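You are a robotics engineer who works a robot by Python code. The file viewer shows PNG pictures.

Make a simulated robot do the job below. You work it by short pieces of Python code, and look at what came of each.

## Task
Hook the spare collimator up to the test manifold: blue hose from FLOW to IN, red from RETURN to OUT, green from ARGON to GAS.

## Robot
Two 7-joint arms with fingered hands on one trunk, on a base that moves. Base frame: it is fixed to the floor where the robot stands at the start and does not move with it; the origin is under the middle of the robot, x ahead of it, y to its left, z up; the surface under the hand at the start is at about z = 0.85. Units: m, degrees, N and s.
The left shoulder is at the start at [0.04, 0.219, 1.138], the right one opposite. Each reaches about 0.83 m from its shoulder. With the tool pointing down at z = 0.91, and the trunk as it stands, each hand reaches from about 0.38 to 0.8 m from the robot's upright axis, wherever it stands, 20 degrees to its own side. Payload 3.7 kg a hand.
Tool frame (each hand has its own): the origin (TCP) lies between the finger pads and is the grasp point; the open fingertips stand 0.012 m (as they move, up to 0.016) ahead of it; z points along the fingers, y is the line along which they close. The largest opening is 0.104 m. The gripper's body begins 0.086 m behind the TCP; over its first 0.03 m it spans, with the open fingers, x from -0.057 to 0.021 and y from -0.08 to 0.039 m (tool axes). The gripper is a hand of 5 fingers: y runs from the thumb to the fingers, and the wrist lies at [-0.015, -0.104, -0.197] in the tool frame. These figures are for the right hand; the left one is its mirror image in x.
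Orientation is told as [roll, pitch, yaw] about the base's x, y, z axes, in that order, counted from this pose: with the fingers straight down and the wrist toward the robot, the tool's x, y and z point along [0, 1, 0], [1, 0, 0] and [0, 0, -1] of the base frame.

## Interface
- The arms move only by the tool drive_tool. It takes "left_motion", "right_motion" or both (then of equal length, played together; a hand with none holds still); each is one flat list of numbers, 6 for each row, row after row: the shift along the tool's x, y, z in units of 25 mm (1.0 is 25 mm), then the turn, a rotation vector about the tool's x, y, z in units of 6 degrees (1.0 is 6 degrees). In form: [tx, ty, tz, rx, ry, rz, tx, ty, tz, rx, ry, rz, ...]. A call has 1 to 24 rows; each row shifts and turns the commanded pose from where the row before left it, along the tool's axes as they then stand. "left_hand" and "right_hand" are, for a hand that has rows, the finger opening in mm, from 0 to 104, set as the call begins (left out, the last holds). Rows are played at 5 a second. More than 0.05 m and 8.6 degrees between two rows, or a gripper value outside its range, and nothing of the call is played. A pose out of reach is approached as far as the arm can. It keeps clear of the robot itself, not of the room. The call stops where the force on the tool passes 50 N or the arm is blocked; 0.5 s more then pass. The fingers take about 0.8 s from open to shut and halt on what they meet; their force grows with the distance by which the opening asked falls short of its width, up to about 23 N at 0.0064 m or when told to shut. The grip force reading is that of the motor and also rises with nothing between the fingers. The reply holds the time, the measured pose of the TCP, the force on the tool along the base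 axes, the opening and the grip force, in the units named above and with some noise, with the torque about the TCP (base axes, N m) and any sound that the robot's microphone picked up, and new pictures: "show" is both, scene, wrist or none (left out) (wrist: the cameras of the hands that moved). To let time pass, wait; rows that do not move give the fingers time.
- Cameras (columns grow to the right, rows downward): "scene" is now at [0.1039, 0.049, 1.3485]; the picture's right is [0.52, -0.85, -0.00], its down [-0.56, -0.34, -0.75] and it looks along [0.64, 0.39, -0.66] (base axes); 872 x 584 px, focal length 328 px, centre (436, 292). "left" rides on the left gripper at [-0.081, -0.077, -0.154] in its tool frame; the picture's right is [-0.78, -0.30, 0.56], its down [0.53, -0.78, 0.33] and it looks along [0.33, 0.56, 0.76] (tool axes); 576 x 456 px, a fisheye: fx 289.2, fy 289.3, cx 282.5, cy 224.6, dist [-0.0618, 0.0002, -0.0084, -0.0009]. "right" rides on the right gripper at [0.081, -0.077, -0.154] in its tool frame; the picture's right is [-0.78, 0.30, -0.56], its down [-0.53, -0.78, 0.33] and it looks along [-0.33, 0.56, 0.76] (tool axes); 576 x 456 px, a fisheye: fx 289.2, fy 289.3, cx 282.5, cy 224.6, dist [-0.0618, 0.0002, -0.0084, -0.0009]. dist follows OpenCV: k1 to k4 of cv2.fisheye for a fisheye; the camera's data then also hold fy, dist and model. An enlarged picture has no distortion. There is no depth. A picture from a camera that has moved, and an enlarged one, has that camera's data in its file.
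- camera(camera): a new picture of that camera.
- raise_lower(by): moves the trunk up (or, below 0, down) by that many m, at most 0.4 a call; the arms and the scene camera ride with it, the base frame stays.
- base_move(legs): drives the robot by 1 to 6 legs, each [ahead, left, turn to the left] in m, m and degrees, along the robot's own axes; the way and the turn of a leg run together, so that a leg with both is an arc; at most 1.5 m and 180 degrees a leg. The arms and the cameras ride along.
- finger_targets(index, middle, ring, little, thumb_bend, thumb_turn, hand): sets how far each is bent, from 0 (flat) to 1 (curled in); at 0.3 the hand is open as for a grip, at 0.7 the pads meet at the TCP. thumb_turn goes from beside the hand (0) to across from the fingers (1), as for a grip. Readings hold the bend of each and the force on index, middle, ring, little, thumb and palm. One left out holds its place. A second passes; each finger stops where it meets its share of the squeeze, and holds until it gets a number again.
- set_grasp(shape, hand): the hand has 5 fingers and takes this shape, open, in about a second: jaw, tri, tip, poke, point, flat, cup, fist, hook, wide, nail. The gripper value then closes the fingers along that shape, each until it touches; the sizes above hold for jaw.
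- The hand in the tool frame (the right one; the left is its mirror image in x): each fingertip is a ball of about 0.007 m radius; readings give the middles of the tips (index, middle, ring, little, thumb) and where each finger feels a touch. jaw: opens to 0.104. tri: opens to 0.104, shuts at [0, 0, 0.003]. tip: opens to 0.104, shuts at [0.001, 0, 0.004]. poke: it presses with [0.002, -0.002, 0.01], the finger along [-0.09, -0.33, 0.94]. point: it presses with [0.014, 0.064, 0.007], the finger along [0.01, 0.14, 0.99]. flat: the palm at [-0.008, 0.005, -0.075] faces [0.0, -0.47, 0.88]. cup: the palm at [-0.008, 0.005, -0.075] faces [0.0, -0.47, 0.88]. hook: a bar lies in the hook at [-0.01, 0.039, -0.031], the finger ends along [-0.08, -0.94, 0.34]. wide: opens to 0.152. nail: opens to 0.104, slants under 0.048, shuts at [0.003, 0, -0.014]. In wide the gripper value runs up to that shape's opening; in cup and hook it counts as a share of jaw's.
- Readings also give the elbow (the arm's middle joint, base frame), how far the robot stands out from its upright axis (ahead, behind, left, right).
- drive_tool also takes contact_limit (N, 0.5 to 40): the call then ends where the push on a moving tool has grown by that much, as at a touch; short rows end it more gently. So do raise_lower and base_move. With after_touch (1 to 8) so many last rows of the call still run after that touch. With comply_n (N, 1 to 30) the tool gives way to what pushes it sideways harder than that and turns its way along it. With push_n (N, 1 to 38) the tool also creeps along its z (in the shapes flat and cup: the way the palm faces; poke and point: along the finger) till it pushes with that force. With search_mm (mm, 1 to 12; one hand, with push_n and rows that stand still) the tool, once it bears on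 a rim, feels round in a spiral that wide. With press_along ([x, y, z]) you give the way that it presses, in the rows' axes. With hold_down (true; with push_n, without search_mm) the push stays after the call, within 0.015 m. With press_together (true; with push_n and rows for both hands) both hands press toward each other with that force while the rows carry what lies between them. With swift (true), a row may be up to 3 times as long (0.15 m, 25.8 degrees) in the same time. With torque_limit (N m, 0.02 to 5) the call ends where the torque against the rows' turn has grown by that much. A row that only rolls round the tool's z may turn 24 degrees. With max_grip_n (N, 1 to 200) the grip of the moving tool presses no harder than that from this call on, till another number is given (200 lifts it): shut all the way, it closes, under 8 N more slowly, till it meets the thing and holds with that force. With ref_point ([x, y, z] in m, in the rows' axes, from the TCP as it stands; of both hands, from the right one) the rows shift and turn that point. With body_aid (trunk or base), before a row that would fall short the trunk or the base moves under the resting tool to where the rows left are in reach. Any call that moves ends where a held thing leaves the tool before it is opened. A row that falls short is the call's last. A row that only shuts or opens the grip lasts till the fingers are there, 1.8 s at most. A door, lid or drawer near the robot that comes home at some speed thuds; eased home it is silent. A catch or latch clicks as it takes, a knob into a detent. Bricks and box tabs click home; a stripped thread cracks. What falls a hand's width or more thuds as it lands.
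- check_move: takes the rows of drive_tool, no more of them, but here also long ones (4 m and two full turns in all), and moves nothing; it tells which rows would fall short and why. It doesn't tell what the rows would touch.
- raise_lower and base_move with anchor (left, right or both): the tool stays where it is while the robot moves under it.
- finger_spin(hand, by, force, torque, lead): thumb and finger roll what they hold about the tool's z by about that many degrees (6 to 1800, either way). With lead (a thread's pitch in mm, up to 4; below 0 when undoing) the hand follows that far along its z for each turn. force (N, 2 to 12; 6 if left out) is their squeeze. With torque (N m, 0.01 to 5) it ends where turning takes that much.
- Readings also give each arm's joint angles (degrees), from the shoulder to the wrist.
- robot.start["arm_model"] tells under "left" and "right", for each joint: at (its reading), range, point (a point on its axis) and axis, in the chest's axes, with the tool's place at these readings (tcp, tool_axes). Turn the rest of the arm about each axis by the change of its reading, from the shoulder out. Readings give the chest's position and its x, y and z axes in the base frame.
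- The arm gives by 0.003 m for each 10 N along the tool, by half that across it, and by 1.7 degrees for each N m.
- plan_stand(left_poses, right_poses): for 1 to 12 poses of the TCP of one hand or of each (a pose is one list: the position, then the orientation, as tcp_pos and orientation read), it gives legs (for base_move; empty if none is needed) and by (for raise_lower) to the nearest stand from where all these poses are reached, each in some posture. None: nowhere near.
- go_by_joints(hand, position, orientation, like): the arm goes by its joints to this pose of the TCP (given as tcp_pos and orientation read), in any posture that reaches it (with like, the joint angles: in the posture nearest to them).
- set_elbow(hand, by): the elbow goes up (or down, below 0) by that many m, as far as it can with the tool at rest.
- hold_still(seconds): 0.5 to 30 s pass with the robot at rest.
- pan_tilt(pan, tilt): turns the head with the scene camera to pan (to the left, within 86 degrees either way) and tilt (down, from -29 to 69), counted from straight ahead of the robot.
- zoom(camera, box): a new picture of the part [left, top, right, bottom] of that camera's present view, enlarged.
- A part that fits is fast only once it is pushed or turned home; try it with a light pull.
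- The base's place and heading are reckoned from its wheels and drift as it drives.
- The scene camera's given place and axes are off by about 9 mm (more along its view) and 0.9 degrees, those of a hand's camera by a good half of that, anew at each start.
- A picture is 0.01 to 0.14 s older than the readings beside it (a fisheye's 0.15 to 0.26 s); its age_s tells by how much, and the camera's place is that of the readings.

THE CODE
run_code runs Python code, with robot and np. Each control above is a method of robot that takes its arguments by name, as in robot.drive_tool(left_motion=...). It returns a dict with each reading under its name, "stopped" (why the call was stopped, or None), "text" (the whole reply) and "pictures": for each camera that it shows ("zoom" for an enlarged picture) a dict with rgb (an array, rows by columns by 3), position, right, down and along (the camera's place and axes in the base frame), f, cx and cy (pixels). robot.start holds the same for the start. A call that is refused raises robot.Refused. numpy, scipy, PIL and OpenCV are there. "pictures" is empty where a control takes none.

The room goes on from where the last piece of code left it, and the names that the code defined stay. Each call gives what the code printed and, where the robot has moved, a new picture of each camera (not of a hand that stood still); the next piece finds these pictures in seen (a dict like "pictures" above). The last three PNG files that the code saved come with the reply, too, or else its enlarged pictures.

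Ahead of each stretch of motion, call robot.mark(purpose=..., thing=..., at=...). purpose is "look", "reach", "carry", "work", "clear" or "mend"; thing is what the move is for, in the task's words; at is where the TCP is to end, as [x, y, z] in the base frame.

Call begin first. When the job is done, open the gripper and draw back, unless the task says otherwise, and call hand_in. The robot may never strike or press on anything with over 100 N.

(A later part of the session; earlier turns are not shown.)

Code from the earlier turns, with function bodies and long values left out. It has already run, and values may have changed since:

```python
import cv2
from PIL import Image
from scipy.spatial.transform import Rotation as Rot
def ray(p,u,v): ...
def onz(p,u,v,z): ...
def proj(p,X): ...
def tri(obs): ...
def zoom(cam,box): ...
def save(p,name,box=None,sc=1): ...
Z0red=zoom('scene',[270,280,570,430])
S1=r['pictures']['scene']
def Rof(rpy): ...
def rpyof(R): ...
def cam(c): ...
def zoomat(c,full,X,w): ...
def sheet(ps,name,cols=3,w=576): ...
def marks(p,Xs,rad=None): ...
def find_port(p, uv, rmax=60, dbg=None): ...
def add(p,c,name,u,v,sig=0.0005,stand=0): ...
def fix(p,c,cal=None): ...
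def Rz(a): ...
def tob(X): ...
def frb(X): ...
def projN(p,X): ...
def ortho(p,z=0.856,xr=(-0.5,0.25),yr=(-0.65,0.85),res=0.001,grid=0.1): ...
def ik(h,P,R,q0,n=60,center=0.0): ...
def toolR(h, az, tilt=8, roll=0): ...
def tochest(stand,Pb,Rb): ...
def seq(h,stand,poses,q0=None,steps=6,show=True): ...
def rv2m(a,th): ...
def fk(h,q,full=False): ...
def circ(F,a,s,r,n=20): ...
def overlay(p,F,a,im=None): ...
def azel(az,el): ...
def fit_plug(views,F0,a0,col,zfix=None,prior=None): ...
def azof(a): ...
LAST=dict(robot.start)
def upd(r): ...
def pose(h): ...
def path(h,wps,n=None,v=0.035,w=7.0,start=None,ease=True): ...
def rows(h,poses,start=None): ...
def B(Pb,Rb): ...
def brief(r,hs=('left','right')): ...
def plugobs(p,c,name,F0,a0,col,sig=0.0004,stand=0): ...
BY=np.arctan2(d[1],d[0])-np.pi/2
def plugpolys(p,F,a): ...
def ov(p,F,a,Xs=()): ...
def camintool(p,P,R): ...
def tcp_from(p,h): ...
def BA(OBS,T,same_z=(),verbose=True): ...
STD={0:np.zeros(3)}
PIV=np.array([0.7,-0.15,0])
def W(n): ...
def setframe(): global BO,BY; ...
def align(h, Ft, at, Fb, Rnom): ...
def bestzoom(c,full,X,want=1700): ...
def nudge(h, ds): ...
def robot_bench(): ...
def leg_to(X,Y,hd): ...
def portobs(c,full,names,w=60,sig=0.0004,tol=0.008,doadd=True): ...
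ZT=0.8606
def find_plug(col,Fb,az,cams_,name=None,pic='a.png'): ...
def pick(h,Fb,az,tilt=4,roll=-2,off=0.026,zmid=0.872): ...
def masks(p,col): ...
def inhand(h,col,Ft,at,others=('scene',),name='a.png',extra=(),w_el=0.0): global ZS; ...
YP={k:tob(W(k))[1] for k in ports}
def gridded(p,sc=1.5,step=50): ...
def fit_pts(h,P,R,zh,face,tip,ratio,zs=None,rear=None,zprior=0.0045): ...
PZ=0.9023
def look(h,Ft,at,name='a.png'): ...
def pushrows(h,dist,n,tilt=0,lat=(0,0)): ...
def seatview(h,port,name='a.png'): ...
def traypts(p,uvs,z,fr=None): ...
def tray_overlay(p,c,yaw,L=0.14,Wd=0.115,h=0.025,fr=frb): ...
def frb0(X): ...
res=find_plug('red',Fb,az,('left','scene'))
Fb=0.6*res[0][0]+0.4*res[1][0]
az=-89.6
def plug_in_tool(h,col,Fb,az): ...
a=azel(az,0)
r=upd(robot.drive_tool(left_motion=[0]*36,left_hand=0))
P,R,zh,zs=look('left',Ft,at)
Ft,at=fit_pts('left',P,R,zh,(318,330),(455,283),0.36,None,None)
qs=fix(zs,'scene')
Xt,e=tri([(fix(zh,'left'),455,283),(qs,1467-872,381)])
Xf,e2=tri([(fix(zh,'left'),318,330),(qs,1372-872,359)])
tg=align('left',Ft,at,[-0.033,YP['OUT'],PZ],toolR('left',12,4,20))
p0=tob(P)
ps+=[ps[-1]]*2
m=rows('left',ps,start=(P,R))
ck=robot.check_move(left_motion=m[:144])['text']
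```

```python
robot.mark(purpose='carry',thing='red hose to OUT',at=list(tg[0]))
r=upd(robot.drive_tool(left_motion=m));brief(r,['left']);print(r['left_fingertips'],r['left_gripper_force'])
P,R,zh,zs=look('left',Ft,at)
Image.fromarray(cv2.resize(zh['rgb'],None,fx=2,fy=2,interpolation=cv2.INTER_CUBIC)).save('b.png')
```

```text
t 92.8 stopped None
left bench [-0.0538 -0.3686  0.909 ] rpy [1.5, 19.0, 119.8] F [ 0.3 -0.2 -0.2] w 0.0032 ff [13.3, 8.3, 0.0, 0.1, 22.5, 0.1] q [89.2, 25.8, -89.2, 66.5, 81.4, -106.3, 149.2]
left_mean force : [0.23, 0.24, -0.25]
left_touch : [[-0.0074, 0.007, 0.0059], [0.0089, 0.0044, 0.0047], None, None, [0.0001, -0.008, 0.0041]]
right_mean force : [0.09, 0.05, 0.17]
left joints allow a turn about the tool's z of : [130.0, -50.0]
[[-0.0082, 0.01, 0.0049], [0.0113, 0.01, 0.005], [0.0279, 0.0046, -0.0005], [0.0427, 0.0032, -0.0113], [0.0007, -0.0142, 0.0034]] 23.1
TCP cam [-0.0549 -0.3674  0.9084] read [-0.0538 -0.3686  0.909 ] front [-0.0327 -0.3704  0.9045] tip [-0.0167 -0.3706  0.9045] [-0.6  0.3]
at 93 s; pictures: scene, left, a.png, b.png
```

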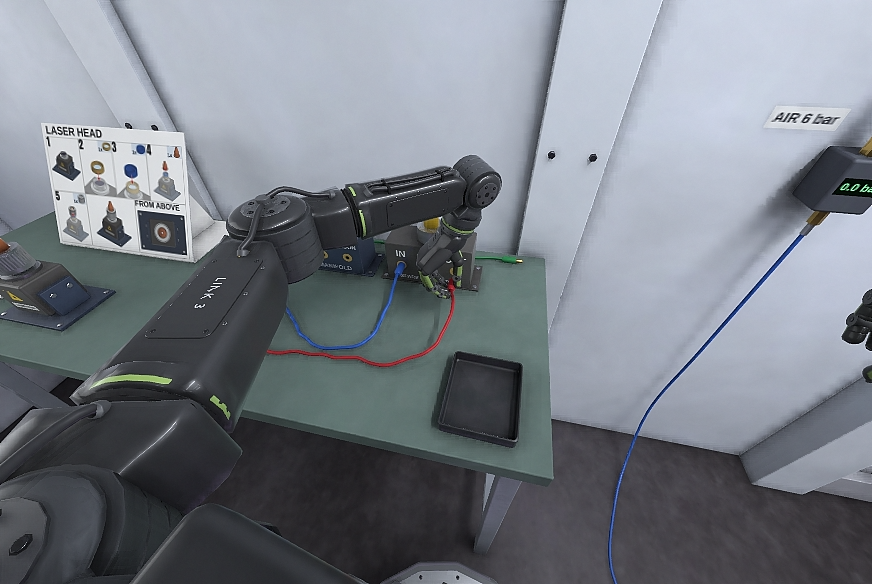

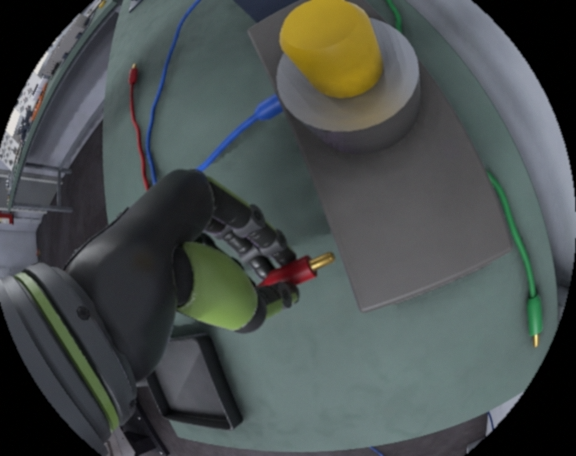

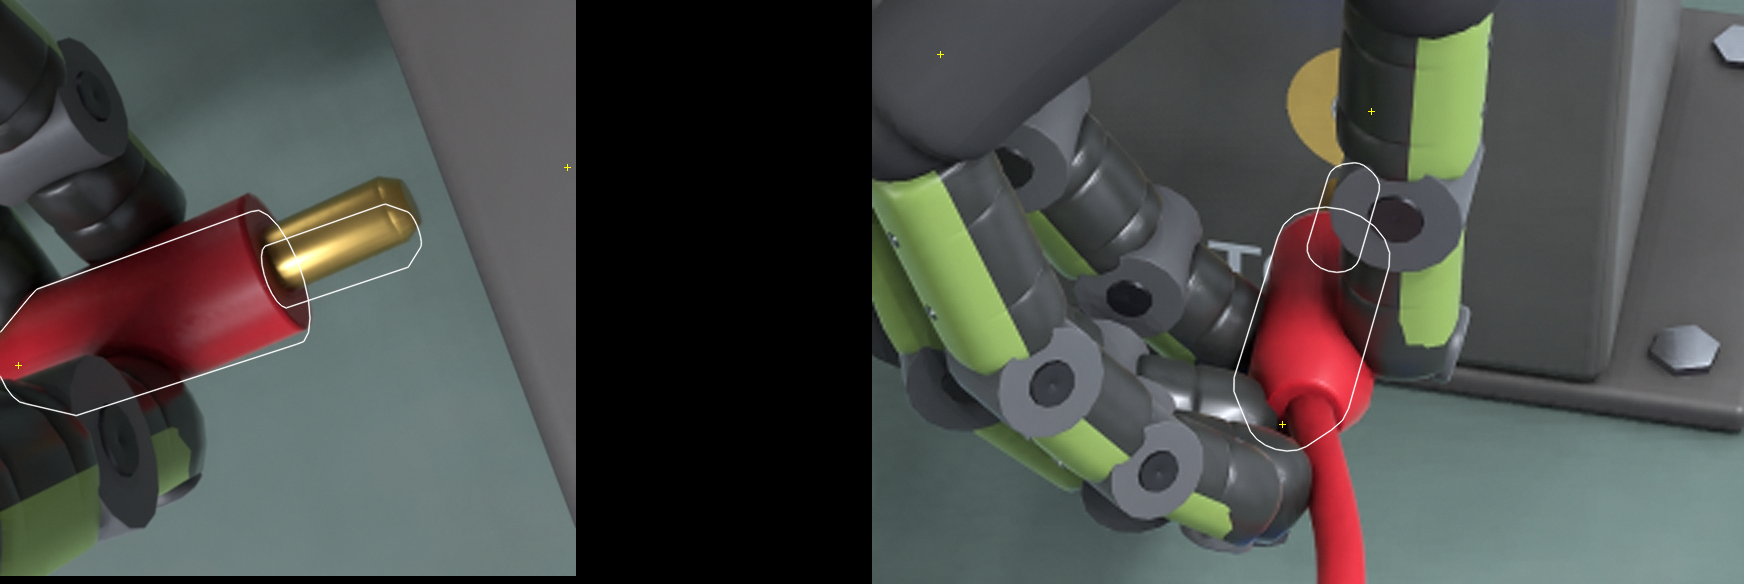

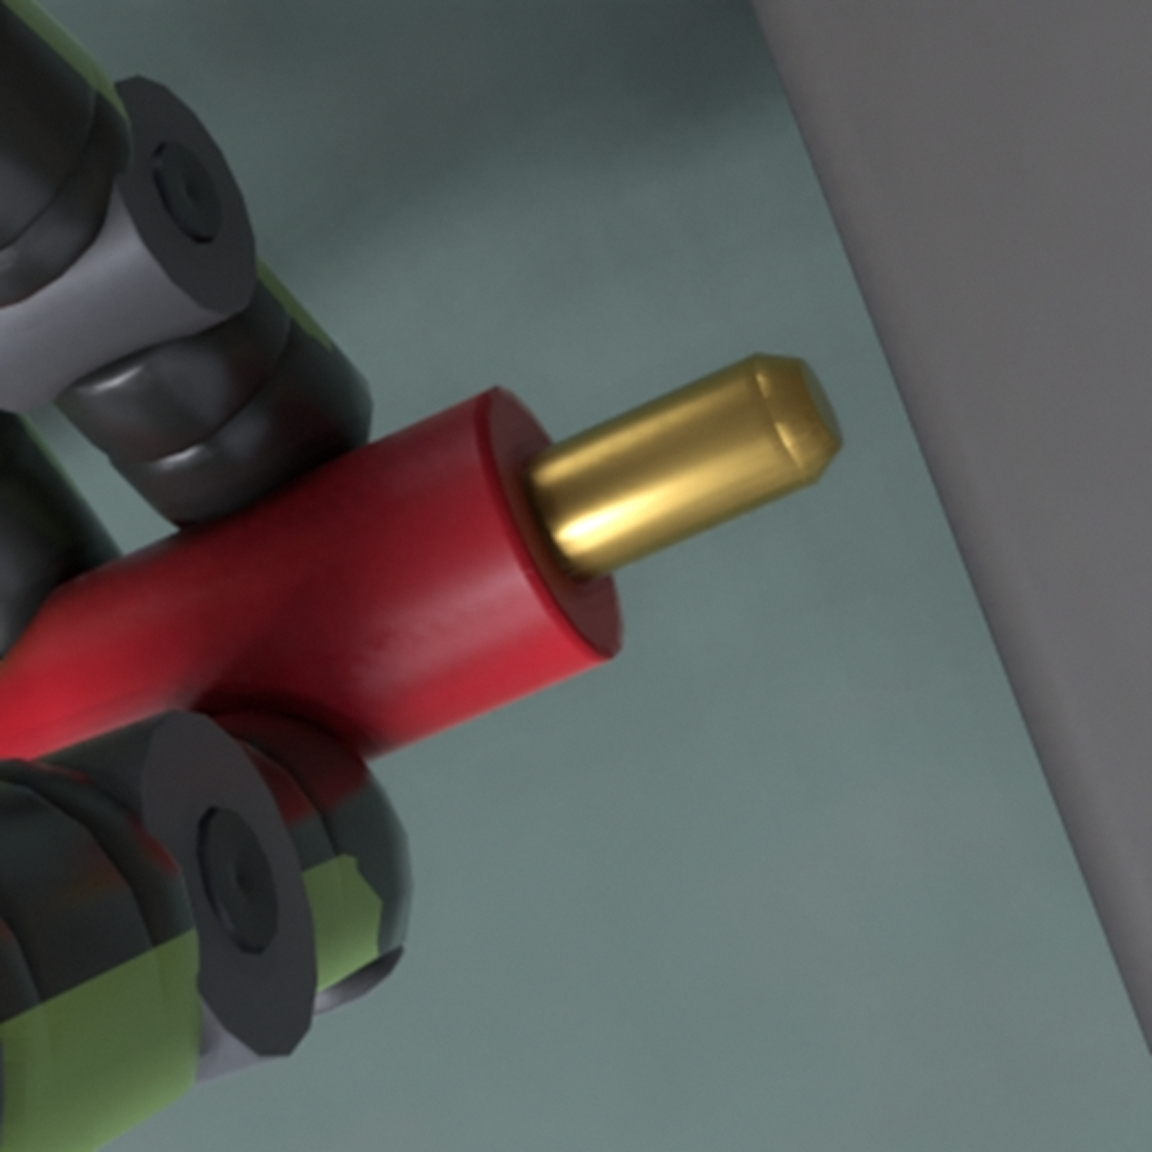

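```python
Ft,at=fit_pts('left',P,R,zh,(278,261),(410,200),0.31,None,None)
def approach(h,P,R,tip,dY,dz,dyaw,dist,dpitch=0):
    Q=Rz(np.radians(dyaw))@Rot.from_rotvec(Rz(BY)@[0,-np.radians(dpitch),0]).as_matrix();P1=tip+Q@(P-tip)+Rz(BY)@[0.002,dY,dz];R1=Q@R
    n=int(np.ceil((dist-0.002)/0.0045));ps=[(P1+Rz(BY)@[(dist-0.002)*k/n,0,0],R1) for k in range(n+1)]
    return rows(h,ps+[ps[-1]],start=(P,R))
tip=P+R@(Ft+0.016*at)
robot.mark(purpose='work',thing='red hose into OUT',at=list(P+Rz(BY)@[0.033,0,0]))
r=upd(robot.drive_tool(left_motion=approach('left',P,R,tip,0.0003,-0.0014,-2,0.032),contact_limit=5));brief(r,['left'])
P,R,zh,zs=look('left',Ft,at)
```

```text
in tool [-0.0221 -0.004   0.0054] [-0.9949 -0.0881  0.0489] bench [-0.0322 -0.3689  0.904 ] tip [-0.0163 -0.3675  0.9033] [ 4.8 -2.5] res [ 0.  -0.  -0.  -0.2 -0.1  0.1 -0.  -0.1]
t 94.7 stopped stopped in row 7 (left hand): the force on the tool changed by as much as was asked; the commanded pose now lies on the row's line, as far along as the tool got
left bench [-0.0383 -0.3654  0.9058] rpy [1.8, 18.8, 118.3] F [-1.2 -0.3 -0.1] w 0.0032 ff [13.4, 8.3, 0.1, 0.1, 23.0, 0.0] q [88.8, 23.4, -90.1, 59.8, 80.0, -104.4, 143.5]
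left_touch : [[-0.0067, 0.0055, 0.0066], [0.0096, 0.0047, 0.0055], None, None, [0.0003, -0.0081, 0.0033]]
left joints allow a turn about the tool's z of : [120.0, -40.0]
stopped in row 7 (left hand) : the force on the tool changed by as much as was asked; the commanded pose now lies on the row's line, as far along as the tool got
TCP cam [-0.0378 -0.3651  0.9057] read [-0.0383 -0.3654  0.9058] front [-0.0152 -0.3671  0.9012] tip [ 0.0007 -0.3662  0.9005] [ 3.3 -2.7]
at 95 s; pictures: scene, left, a.png
```

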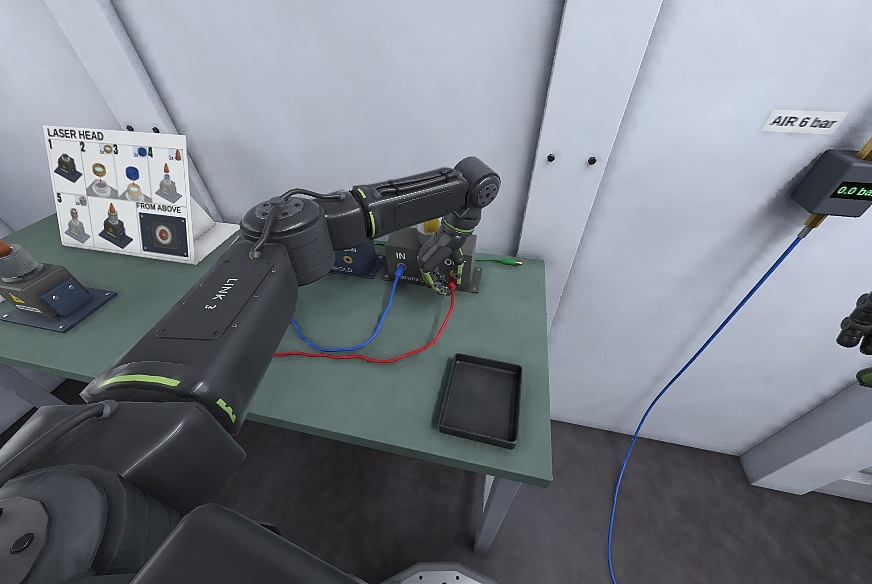

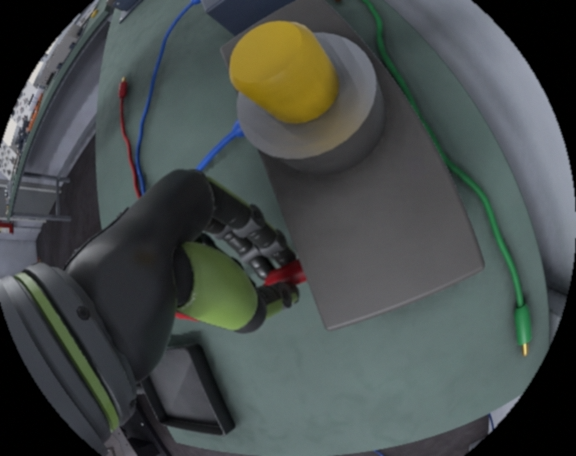

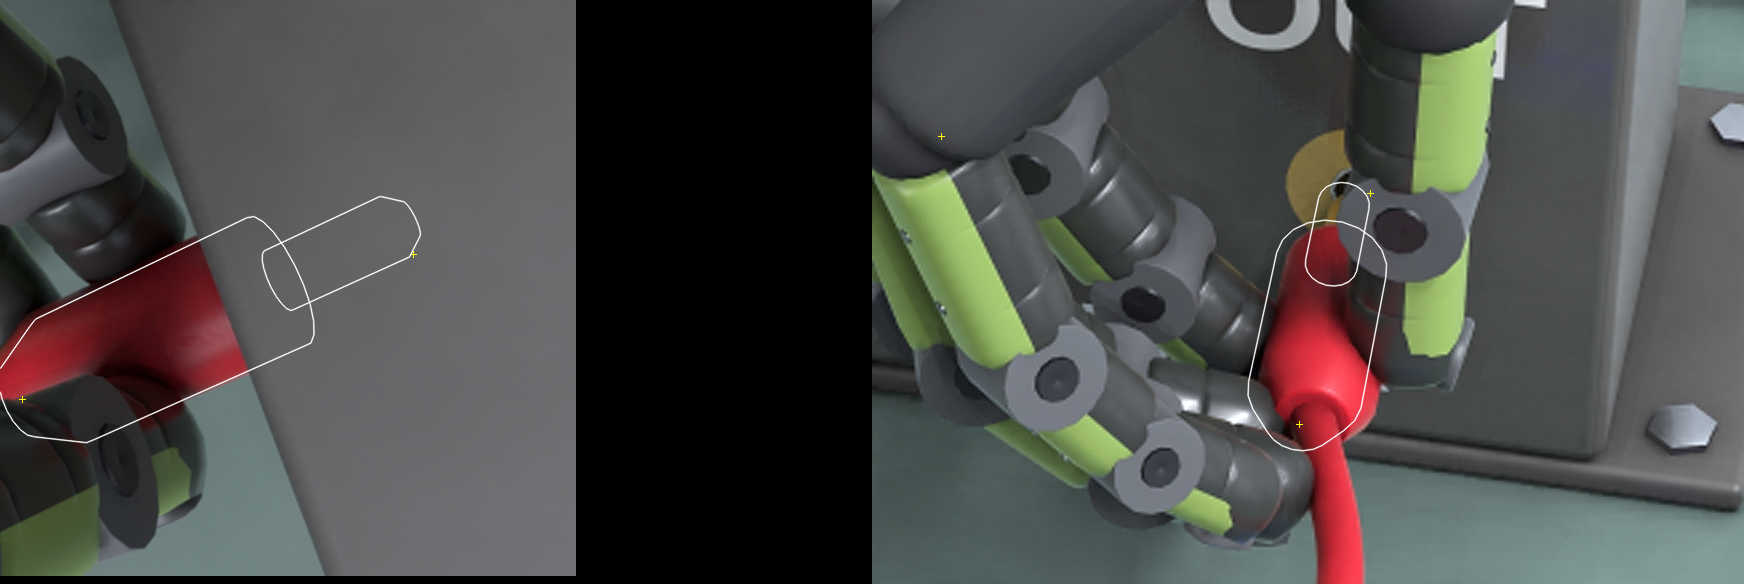

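```python
r=upd(robot.drive_tool(left_motion=nudge('left',[[-0.0015,-0.0008,0.001],[0,-0.001,0.0014],[0,0,0]]+[[0.0035,0,0]]*5),contact_limit=5));brief(r,['left'])
P,R,zh,zs=look('left',Ft,at)
```

```text
t 96.5 stopped stopped in row 6 (left hand): the force on the tool changed by as much as was asked; the commanded pose now lies on the row's line, as far along as the tool got
left bench [-0.0317 -0.3676  0.9087] rpy [1.7, 18.8, 118.3] F [-0.7  1.7 -0.3] w 0.0031 ff [13.6, 8.1, 0.0, 0.0, 22.7, 0.1] q [88.9, 22.3, -89.9, 57.9, 79.7, -104.6, 142.5]
left_touch : [[-0.0075, 0.0061, 0.0061], [0.0087, 0.0048, 0.0049], None, None, [-0.0005, -0.0084, 0.0037]]
left joints allow a turn about the tool's z of : [120.0, -30.0]
stopped in row 6 (left hand) : the force on the tool changed by as much as was asked; the commanded pose now lies on the row's line, as far along as the tool got
TCP cam [-0.0316 -0.3682  0.9079] read [-0.0317 -0.3676  0.9087] front [-0.0091 -0.3702  0.9035] tip [ 0.0069 -0.3693  0.9027] [ 3.3 -2.6]
at 97 s; pictures: scene, left, a.png
```

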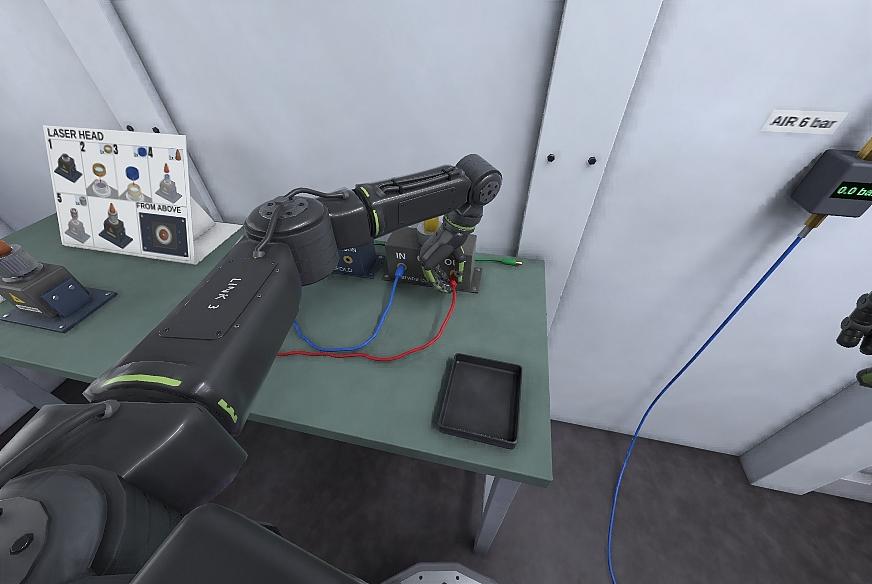

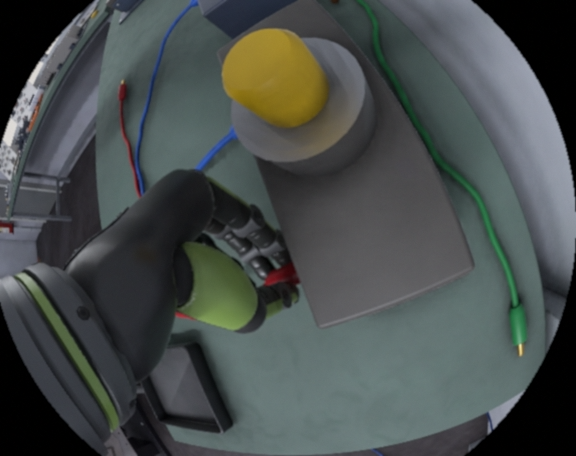

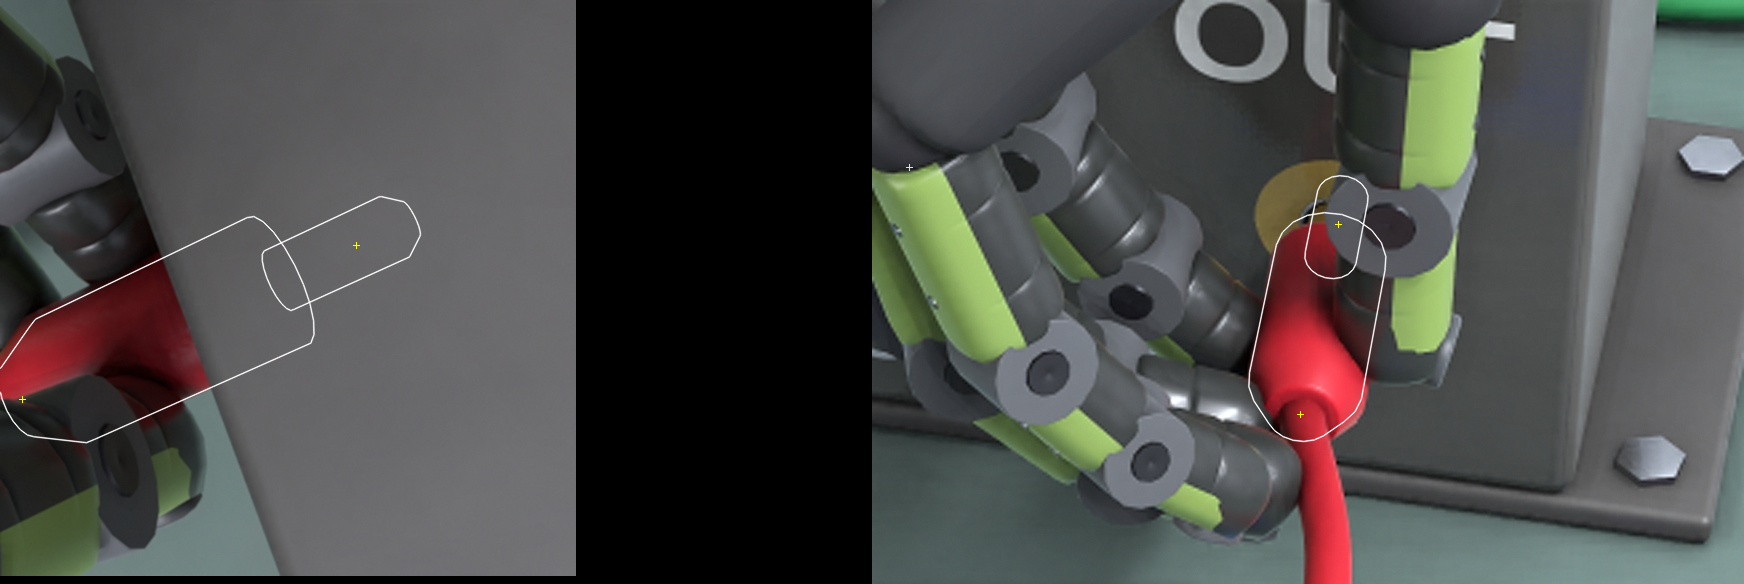

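```python
def straighten(h,port,dyaw,dpitch,dist,n=3):
    P,R=pose(h);piv=W(port)+Rz(BY)@[0.002,0,0];ps=[]
    for k in range(1,n+1):
        f=min(1,k/(n-1));Q=Rz(np.radians(dyaw*f))@Rot.from_rotvec(Rz(BY)@[0,-np.radians(dpitch*f),0]).as_matrix()
        ps.append((piv+Q@(P-piv)+Rz(BY)@[dist*k/n,0,0],Q@R))
    return rows(h,ps+[ps[-1]])
r=upd(robot.drive_tool(left_motion=straighten('left','OUT',-3,3.5,0.008,4),contact_limit=10));brief(r,['left'])
P,R,zh,zs=look('left',Ft,at)
```

```text
t 97.7 stopped None
left bench [-0.0273 -0.3643  0.9072] rpy [-1.7, 19.4, 114.0] F [-6.6  0.5 -0.3] w 0.0031 ff [13.3, 9.3, 0.0, 0.0, 22.9, 0.1] q [88.8, 24.0, -90.3, 61.2, 77.2, -101.7, 141.5]
left_touch : [[-0.0074, 0.0063, 0.0065], [0.0095, 0.006, 0.0048], None, None, [0.0006, -0.0089, 0.0042]]
left joints allow a turn about the tool's z of : [120.0, -40.0]
TCP cam [-0.0266 -0.3644  0.9058] read [-0.0273 -0.3643  0.9072] front [-0.004  -0.3677  0.9026] tip [ 0.012  -0.3677  0.9028] [0.1 0.6]
at 98 s; pictures: scene, left, a.png
```

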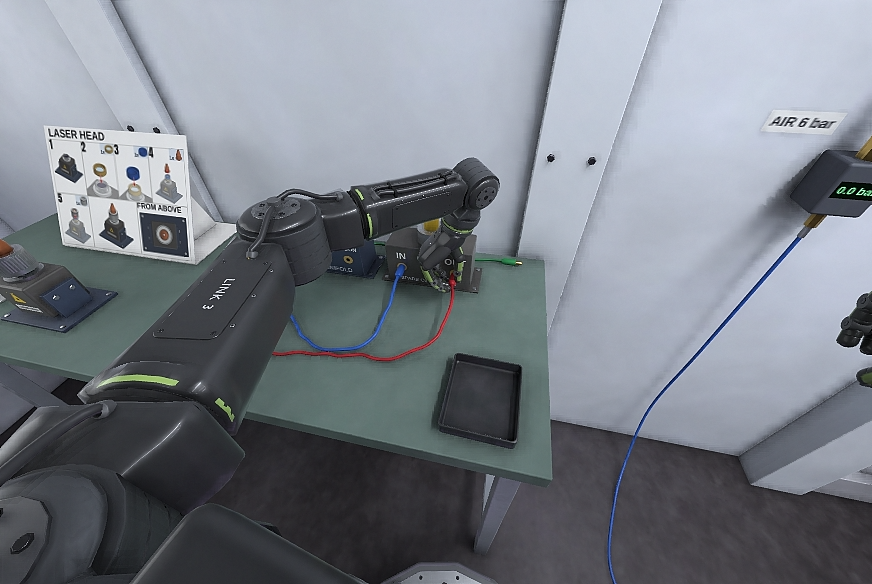

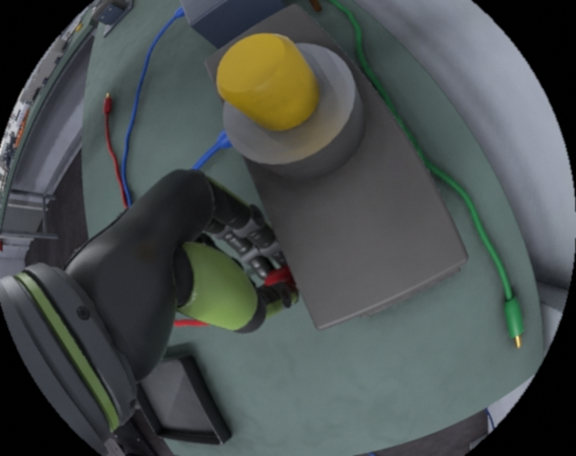

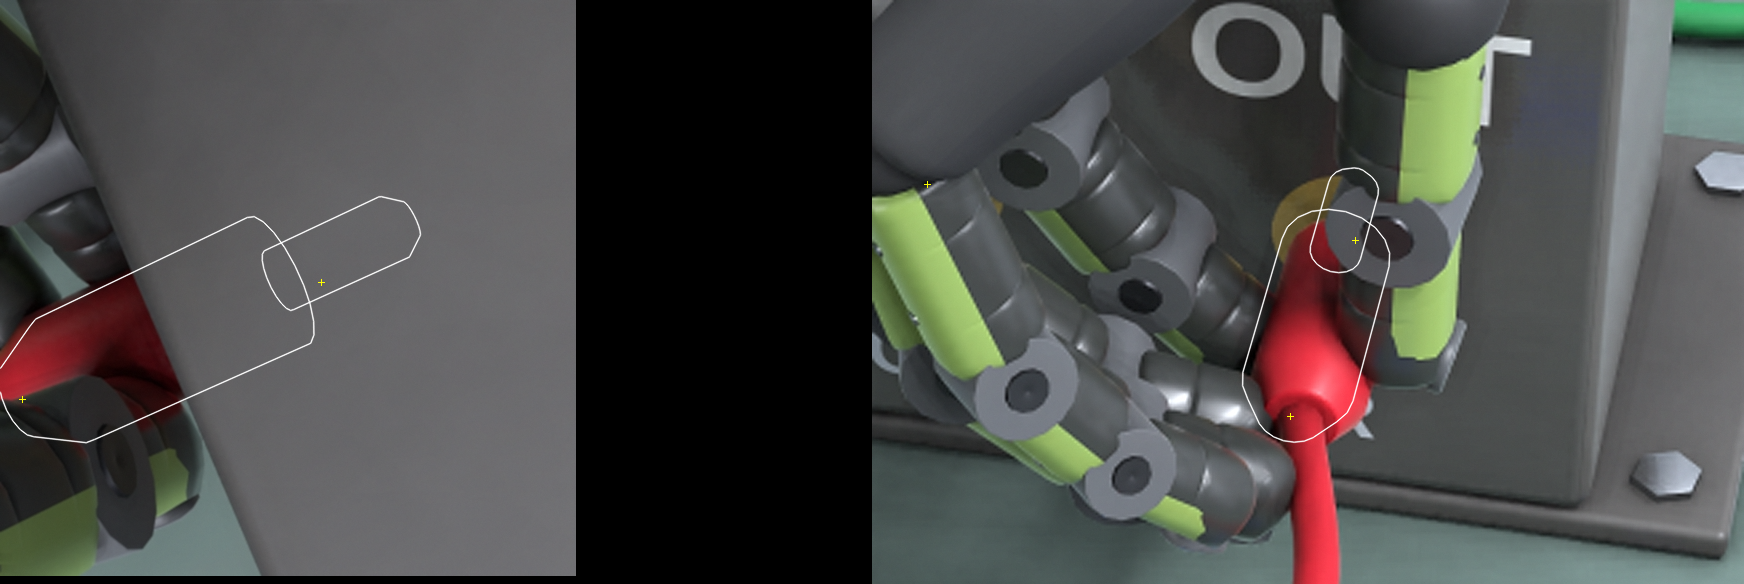

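```python
r=upd(robot.drive_tool(left_motion=pushrows('left',0.013,5,1.5,(-0.001,0)),contact_limit=28));brief(r,['left']);print(r['left_fingertips'])
seatview('left','OUT')
```

```text
t 99.3 stopped None
left bench [-0.0193 -0.3648  0.9052] rpy [-2.5, 19.4, 113.7] F [-18.5   3.7  -0.7] w 0.0025 ff [14.7, 11.9, 0.0, 0.0, 21.7, 0.0] q [88.6, 22.9, -90.3, 58.6, 76.4, -100.7, 140.2]
left_mean force : [-18.64, -3.29, -1.35]
left_touch : [[-0.0065, 0.0064, 0.0062], [0.0089, 0.0056, 0.006], None, None, [0.0009, -0.0089, 0.0038]]
right_mean force : [0.18, 0.5, 0.06]
left joints allow a turn about the tool's z of : [120.0, -30.0]
heard : snap
[[-0.0071, 0.0097, 0.0046], [0.0113, 0.01, 0.005], [0.0279, 0.0046, -0.0005], [0.0427, 0.0032, -0.0113], [0.0012, -0.0132, 0.0027]]
at 99 s; pictures: scene, left, a.png
```

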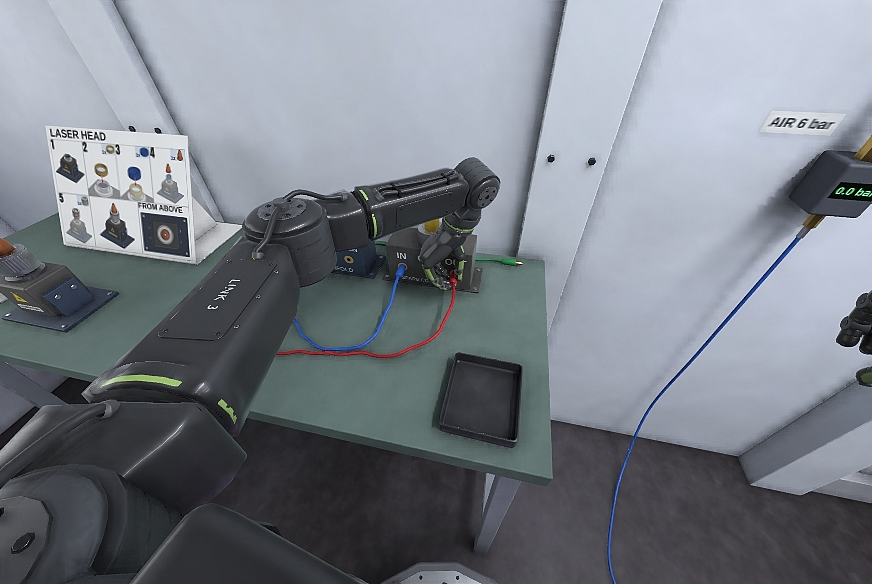

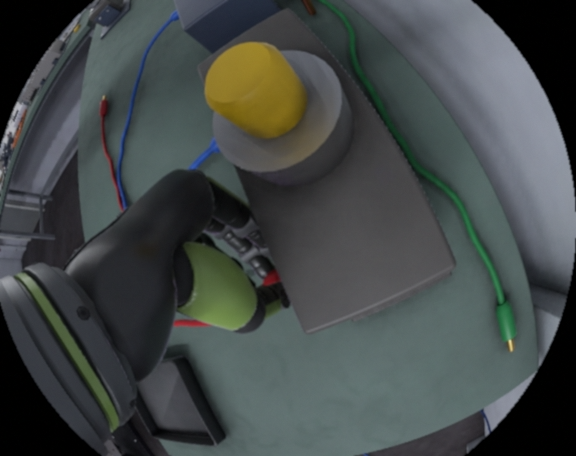

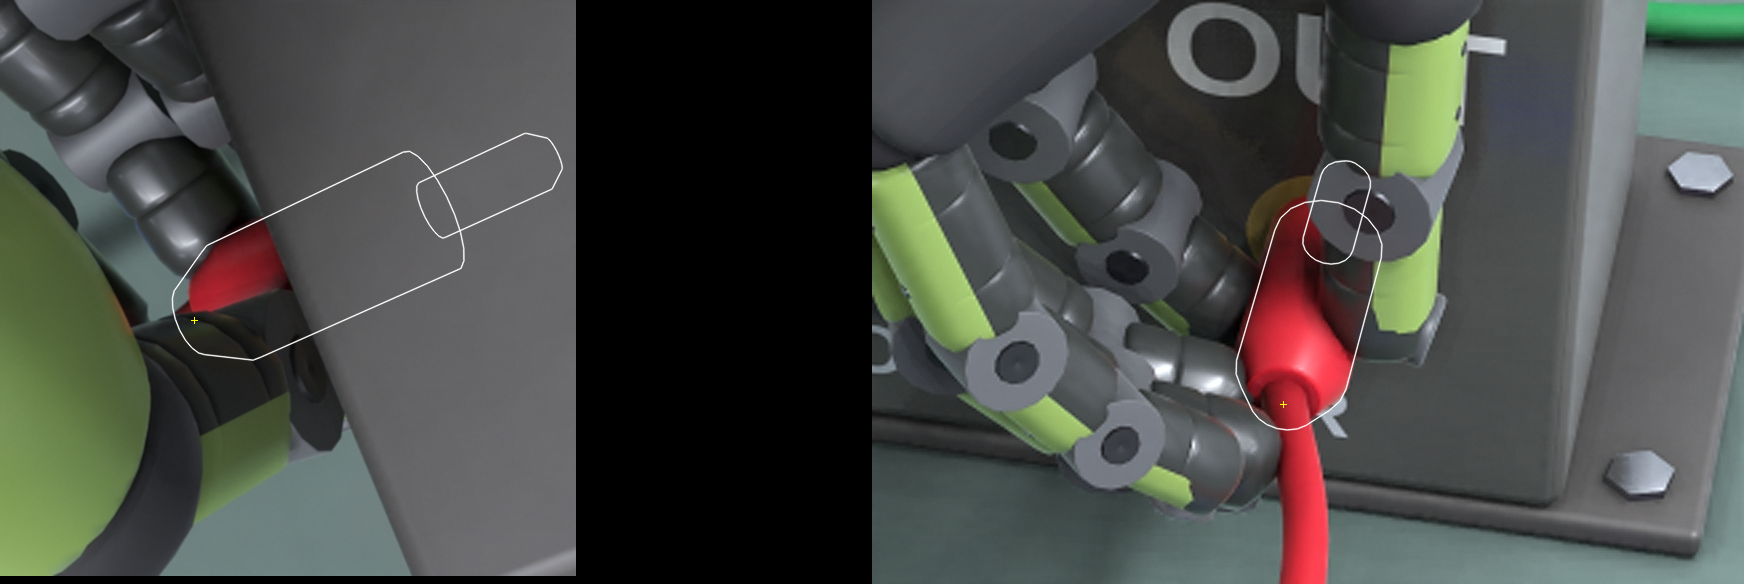

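```python
robot.mark(purpose='work',thing='red hose in OUT, light pull',at=list(pose('left')[0]-Rz(BY)@[0.003,0,0]))
r=upd(robot.drive_tool(left_motion=nudge('left',[[-0.003,0,0]]*4+[[0,0,0]]*3)));brief(r,['left'])
SC=cam('scene');LC=cam('left');q=fix(SC,'scene')
print('wall foot',tob(onz(q,600,428,0)),tob(onz(q,720,453,0)))
save(ortho(fix(LC,'left'),xr=(-0.38,0.22),yr=(-0.62,0.25)),'a.png')
qR=LAST['right_joint angles']
def testB(stn):
    print(stn)
    return seq('right',stn,[('redL',[-0.2,0.02,0.865],toolR('right',90,4)),('preRET',[-0.07,-0.06,0.905],toolR('right',0,4,20)),('RET',[-0.012,-0.06,0.905],toolR('right',0,6,20)),('greenL',[0.124,0.058,0.863],toolR('right',90,0,0)),('lift1',[0.09,0.13,1.08],toolR('right',90,30,0)),('lift2',[-0.02,0.16,1.36],toolR('right',90,55,0)),('lift3',[-0.2,0.1,1.3],toolR('right',70,45,0)),('preGAS',[-0.07,-0.31,0.905],toolR('right',0,4,15)),('GAS',[-0.012,-0.31,0.905],toolR('right',0,6,15)),('gtail',[-0.18,0.09,0.865],toolR('right',90,4)),('ARG',[-0.012,-0.12,0.905],toolR('right',0,6,20)),('tray1',[-0.19,-0.47,0.87],toolR('right',90,0)),('tray2',[-0.16,-0.24,0.87],toolR('right',90,0))],q0=qR,steps=5)
for stn in [(-0.58,0.0,5,1.1377),(-0.60,0.0,12,1.1377),(-0.57,0.06,0,1.1377)]: _=testB(stn)
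```

```text
t 100.8 stopped None
left bench [-0.0217 -0.3647  0.9052] rpy [-3.6, 19.7, 113.6] F [ 3.7  0.4 -2.3] w 0.0022 ff [13.2, 7.4, 0.0, 0.1, 22.2, 0.1] q [88.6, 24.8, -89.8, 63.0, 75.9, -100.7, 142.9]
left_mean force : [2.57, 2.14, -1.85]
left_touch : [[-0.0073, 0.006, 0.006], [0.0084, 0.0062, 0.0052], None, None, [-0.0002, -0.0091, 0.0044]]
right_mean force : [-0.1, 0.19, -0.03]
left joints allow a turn about the tool's z of : [120.0, -40.0]
wall foot [ 0.2104 -0.9768  0.    ] [ 0.2046 -1.4238  0.    ]
(-0.58, 0.0, 5, 1.1377)
redL       err 0.000 margin  17.6 [  88.   20. -106.  126. -136.   91.  -62.] elbow [-0.21 -0.28  1.13]
preRET     err 0.000 margin  23.5 [ 101.   22. -108.   89.  -88.   91.  -18.] elbow [-0.22 -0.29  1.19]
RET        err 0.000 margin  25.4 [  99.   17. -109.   74.  -89.   90.  -27.] elbow [-0.21 -0.26  1.18]
greenL     err 0.000 margin  12.6 [  85.  -10. -107.   21. -104.   52. -132.] elbow [-0.22 -0.11  1.11]
lift1      err 0.000 margin  27.5 [ 102.    5.  -92.   50.  -95.   53. -115.] elbow [-0.21 -0.19  1.2 ]
lift2      err 0.000 margin  32.2 [121.   9. -77.  58. -86.  59. -97.] elbow [-0.26 -0.22  1.31]
lift3      err 0.000 margin  29.6 [140.  21. -83. 106. -90.  81. -47.] elbow [-0.33 -0.29  1.37]
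preGAS     err 0.000 margin  25.8 [ 110.   54. -121.   99.  -98.   88.  -41.] elbow [-0.31 -0.45  1.2 ]
GAS        err 0.000 margin  27.1 [ 107.   47. -120.   84.  -97.   85.  -46.] elbow [-0.28 -0.42  1.2 ]
gtail      err 0.000 margin  25.7 [ 103.    3. -117.  112. -124.   75.  -54.] elbow [-0.21 -0.19  1.2 ]
ARG        err 0.000 margin  26.4 [ 100.   26. -110.   80.  -91.   89.  -30.] elbow [-0.23 -0.31  1.19]
tray1      err 0.000 margin   9.6 [  98.  109. -110.  115. -108.   44. -162.] elbow [-0.58 -0.53  1.12]
tray2      err 0.000 margin   9.2 [  97.   75. -115.  135. -139.   64. -100.] elbow [-0.4  -0.51  1.14]
(-0.6, 0.0, 12, 1.1377)
redL       err 0.000 margin  15.5 [  89.   28. -107.  129. -136.   91.  -61.] elbow [-0.21 -0.28  1.13]
preRET     err 0.000 margin  23.4 [ 101.   30. -109.   91.  -89.   92.  -17.] elbow [-0.22 -0.29  1.19]
RET        err 0.000 margin  25.5 [ 100.   26. -111.   77.  -90.   90.  -26.] elbow [-0.21 -0.27  1.19]
greenL     err 0.000 margin  24.2 [  88.    1. -111.   31. -103.   52. -126.] elbow [-0.21 -0.13  1.12]
lift1      err 0.000 margin  36.8 [ 104.   14.  -98.   54.  -93.   51. -113.] elbow [-0.21 -0.2   1.21]
lift2      err 0.000 margin  40.4 [124.  17. -84.  61. -84.  58. -96.] elbow [-0.25 -0.23  1.31]
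lift3      err 0.000 margin  25.1 [145.  27. -91. 108. -89.  80. -46.] elbow [-0.33 -0.29  1.38]
preGAS     err 0.000 margin  24.8 [ 112.   64. -122.  100. -100.   90.  -41.] elbow [-0.32 -0.45  1.19]
GAS        err 0.000 margin  25.9 [ 108.   56. -121.   86.  -99.   86.  -46.] elbow [-0.29 -0.42  1.19]
gtail      err 0.000 margin  28.6 [ 103.   11. -118.  115. -125.   77.  -53.] elbow [-0.21 -0.18  1.2 ]
ARG        err 0.000 margin  26.2 [ 101.   35. -111.   82.  -92.   89.  -29.] elbow [-0.22 -0.32  1.19]
tray1      err 0.000 margin   7.7 [  92.  117. -105.  115. -106.   42. -164.] elbow [-0.58 -0.52  1.13]
tray2      err 0.000 margin   8.3 [  93.   85. -111.  136. -139.   65. -103.] elbow [-0.41 -0.5   1.13]
(-0.57, 0.06, 0, 1.1377)
redL       err 0.000 margin  11.8 [  87.   28. -105.  132. -140.   88.  -69.] elbow [-0.24 -0.29  1.12]
preRET     err 0.000 margin  23.3 [ 100.   25. -107.   92.  -91.   92.  -23.] elbow [-0.24 -0.28  1.18]
RET        err 0.000 margin  25.7 [  99.   20. -108.   77.  -92.   89.  -31.] elbow [-0.23 -0.25  1.18]
greenL     err 0.000 margin  19.2 [  87.   -4. -107.   35. -106.   51. -129.] elbow [-0.22 -0.12  1.12]
lift1      err 0.000 margin  31.1 [ 102.    8.  -91.   56.  -94.   53. -118.] elbow [-0.22 -0.18  1.2 ]
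lift2      err 0.000 margin  36.2 [ 121.   13.  -75.   63.  -82.   60. -101.] elbow [-0.27 -0.21  1.3 ]
lift3      err 0.000 margin  29.9 [140.  28. -81. 112. -88.  79. -51.] elbow [-0.35 -0.29  1.36]
preGAS     err 0.000 margin  28.5 [ 108.   55. -119.   94. -100.   87.  -50.] elbow [-0.34 -0.41  1.19]
GAS        err 0.000 margin  29.9 [ 104.   47. -117.   79.  -99.   83.  -55.] elbow [-0.31 -0.38  1.19]
gtail      err 0.000 margin  24.2 [ 102.    9. -117.  120. -129.   76.  -57.] elbow [-0.22 -0.19  1.2 ]
ARG        err 0.000 margin  26.8 [ 100.   29. -108.   81.  -94.   88.  -36.] elbow [-0.25 -0.29  1.18]
tray1      err 0.034 margin   0.0 [  99.  103. -110.  103.  -96.   42. -172.] elbow [-0.58 -0.47  1.12]
tray2      err 0.000 margin  13.8 [  95.   79. -111.  130. -135.   57. -114.] elbow [-0.45 -0.47  1.14]
at 101 s; pictures: scene, a.png
```

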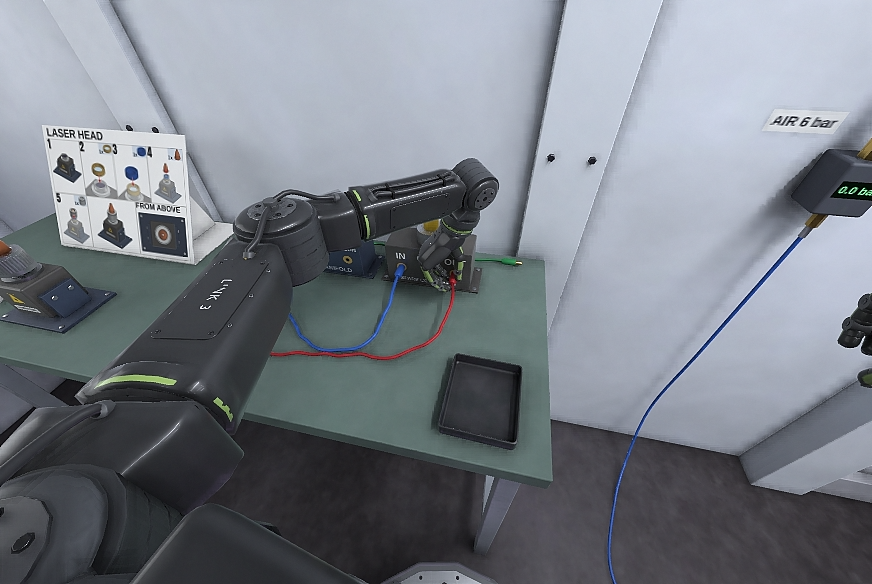

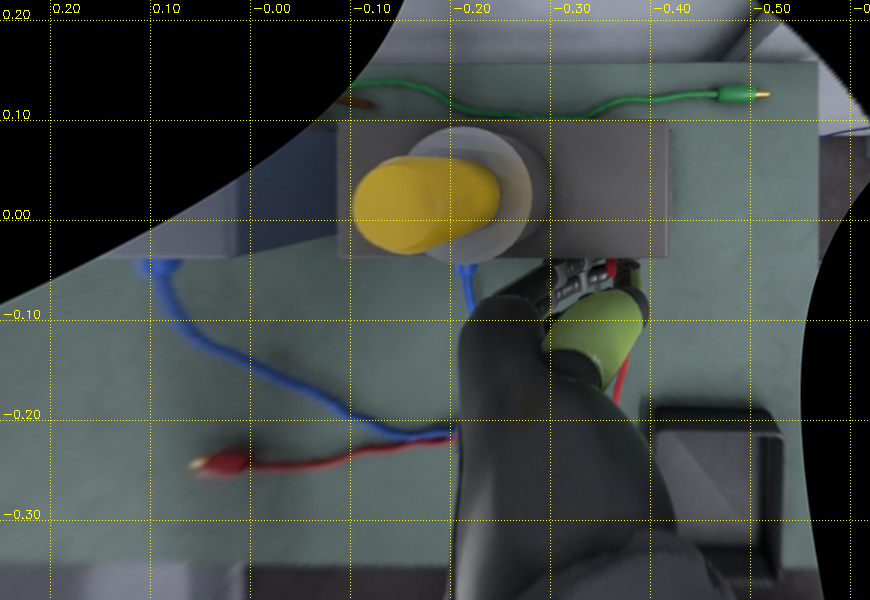

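```python
print('nozzle top',tob(Rz(STD[1][2])@(tri([(fix(Z0red,'scene'),113,142),(fix(S1,'scene'),8,453)])[0]-PIV)+PIV))
def Rb_(Pr,yaw):
    x,y,h=LAST['robot x, y, heading'];Q=Rz(np.radians(h));return Q@np.array(Pr)+[x,y,0],Q@Rof([0,0,yaw])
park=Rb_([0.44,0.34,1.14],-50)
P,R=pose('left');p0=tob(P);Rb=Rz(BY).T@R
ps=[(P+Rz(BY)@[0.0015,0,0],R)]
ps+=path('left',[B(p0+Rb@[0,0,-0.04]+[-0.006,0,0],Rb),B([-0.11,-0.31,1.04],toolR('left',-50,2,8)),park],start=ps[-1],v=0.04,w=8.0,ease=False)
print(len(ps));m=rows('left',ps);ck=robot.check_move(left_motion=m[:144])['text'];print(ck)
```

```text
nozzle top [-0.216   0.4741  1.0294]
22
every row is in reach
left fingertips at the last pose, as now bent (base frame): [[0.569, -0.253, 1.136], [0.582, -0.239, 1.136], [0.588, -0.222, 1.141], [0.597, -0.21, 1.153], [0.556, -0.232, 1.138]]
at 101 s; pictures: scene
```

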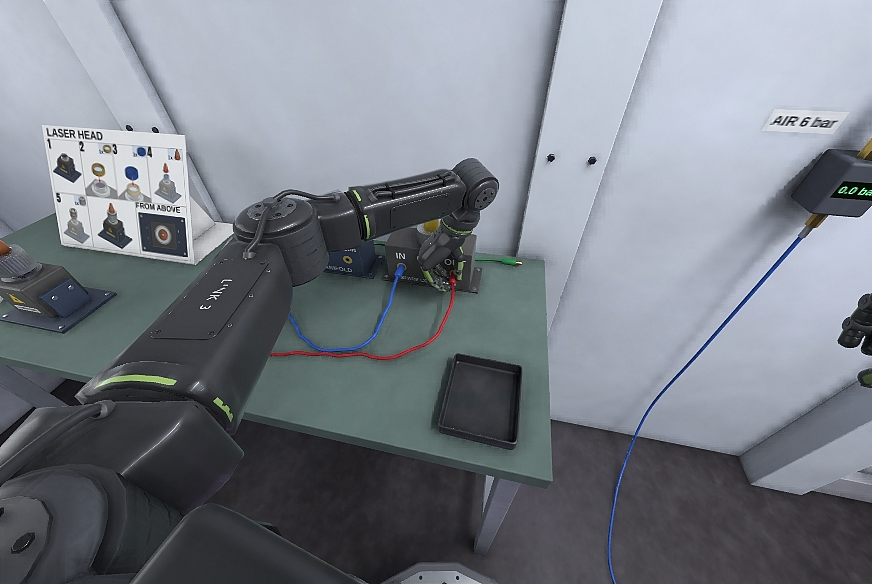

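```python
ps=[(P+Rz(BY)@[0.0015,0,0],R)]
ps+=path('left',[B(p0+Rb@[0,0,-0.04]+[-0.006,0,0],Rb),B([-0.11,-0.31,1.04],toolR('left',-50,2,8)),park],start=ps[-1],v=0.04,w=8.0,n=23)
m=rows('left',ps)
robot.mark(purpose='clear',thing='red hose in OUT',at=list(park[0]))
r=upd(robot.drive_tool(left_motion=m,left_hand=32));brief(r,['left']);print('elbow',r['left_elbow'],r['right_elbow'])
assert r['stopped'] is None and r['left_elbow'][2]>1.11
SC=cam('scene');zs=zoomat('scene',fix(SC,'scene'),W('GAS'),100);save(zs,'a.png')
lg=leg_to(-0.595,0.03,8);print(lg)
robot.mark(purpose='reach',thing='red hose, left plug',at=list(frb([-0.235,0.02,0.863])))
r=upd(robot.base_move(legs=[lg]));brief(r);print(robot_bench())
r=upd(robot.pan_tilt(pan=-16,tilt=42))
```

```text
t 106.1 stopped None
left bench [-0.1564 -0.2078  1.1418] rpy [-0.1, -0.1, -40.9] F [-0.5 -0.   0.6] w 0.033 ff [0.0, 0.0, 0.0, 0.1, 0.0, 0.1] q [106.9, 71.6, -73.8, 92.8, 113.4, -87.7, -21.8]
left joints allow a turn about the tool's z of : [60.0, -180.0]
elbow [0.2522, -0.1135, 1.1827] [0.4328, -1.1184, 1.204]
[0.0453, 0.5018, 17.58]
t 109.7 stopped None
left bench [-0.2046  0.4264  1.1409] rpy [-0.3, -0.1, -23.8] F [ 0.6 -0.2  0.4] w 0.033 ff [0.1, 0.1, 0.0, 0.0, 0.1, 0.0] q [106.9, 71.6, -73.8, 92.7, 113.4, -87.7, -21.9]
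right bench [-0.1484 -0.1812  1.0998] rpy [-0.2, 0.0, 15.7] F [-0.4  0.3  0.4] w 0.0322 ff [0.0, 0.0, 0.1, 0.0, 0.0, 0.1] q [115.1, 67.0, -84.7, 125.7, -100.0, 93.8, -113.0]
(np.float64(-0.5985888976116631), np.float64(0.027584598010710254), np.float64(7.323034231381534))
at 111 s; pictures: scene, right, left, a.png
```

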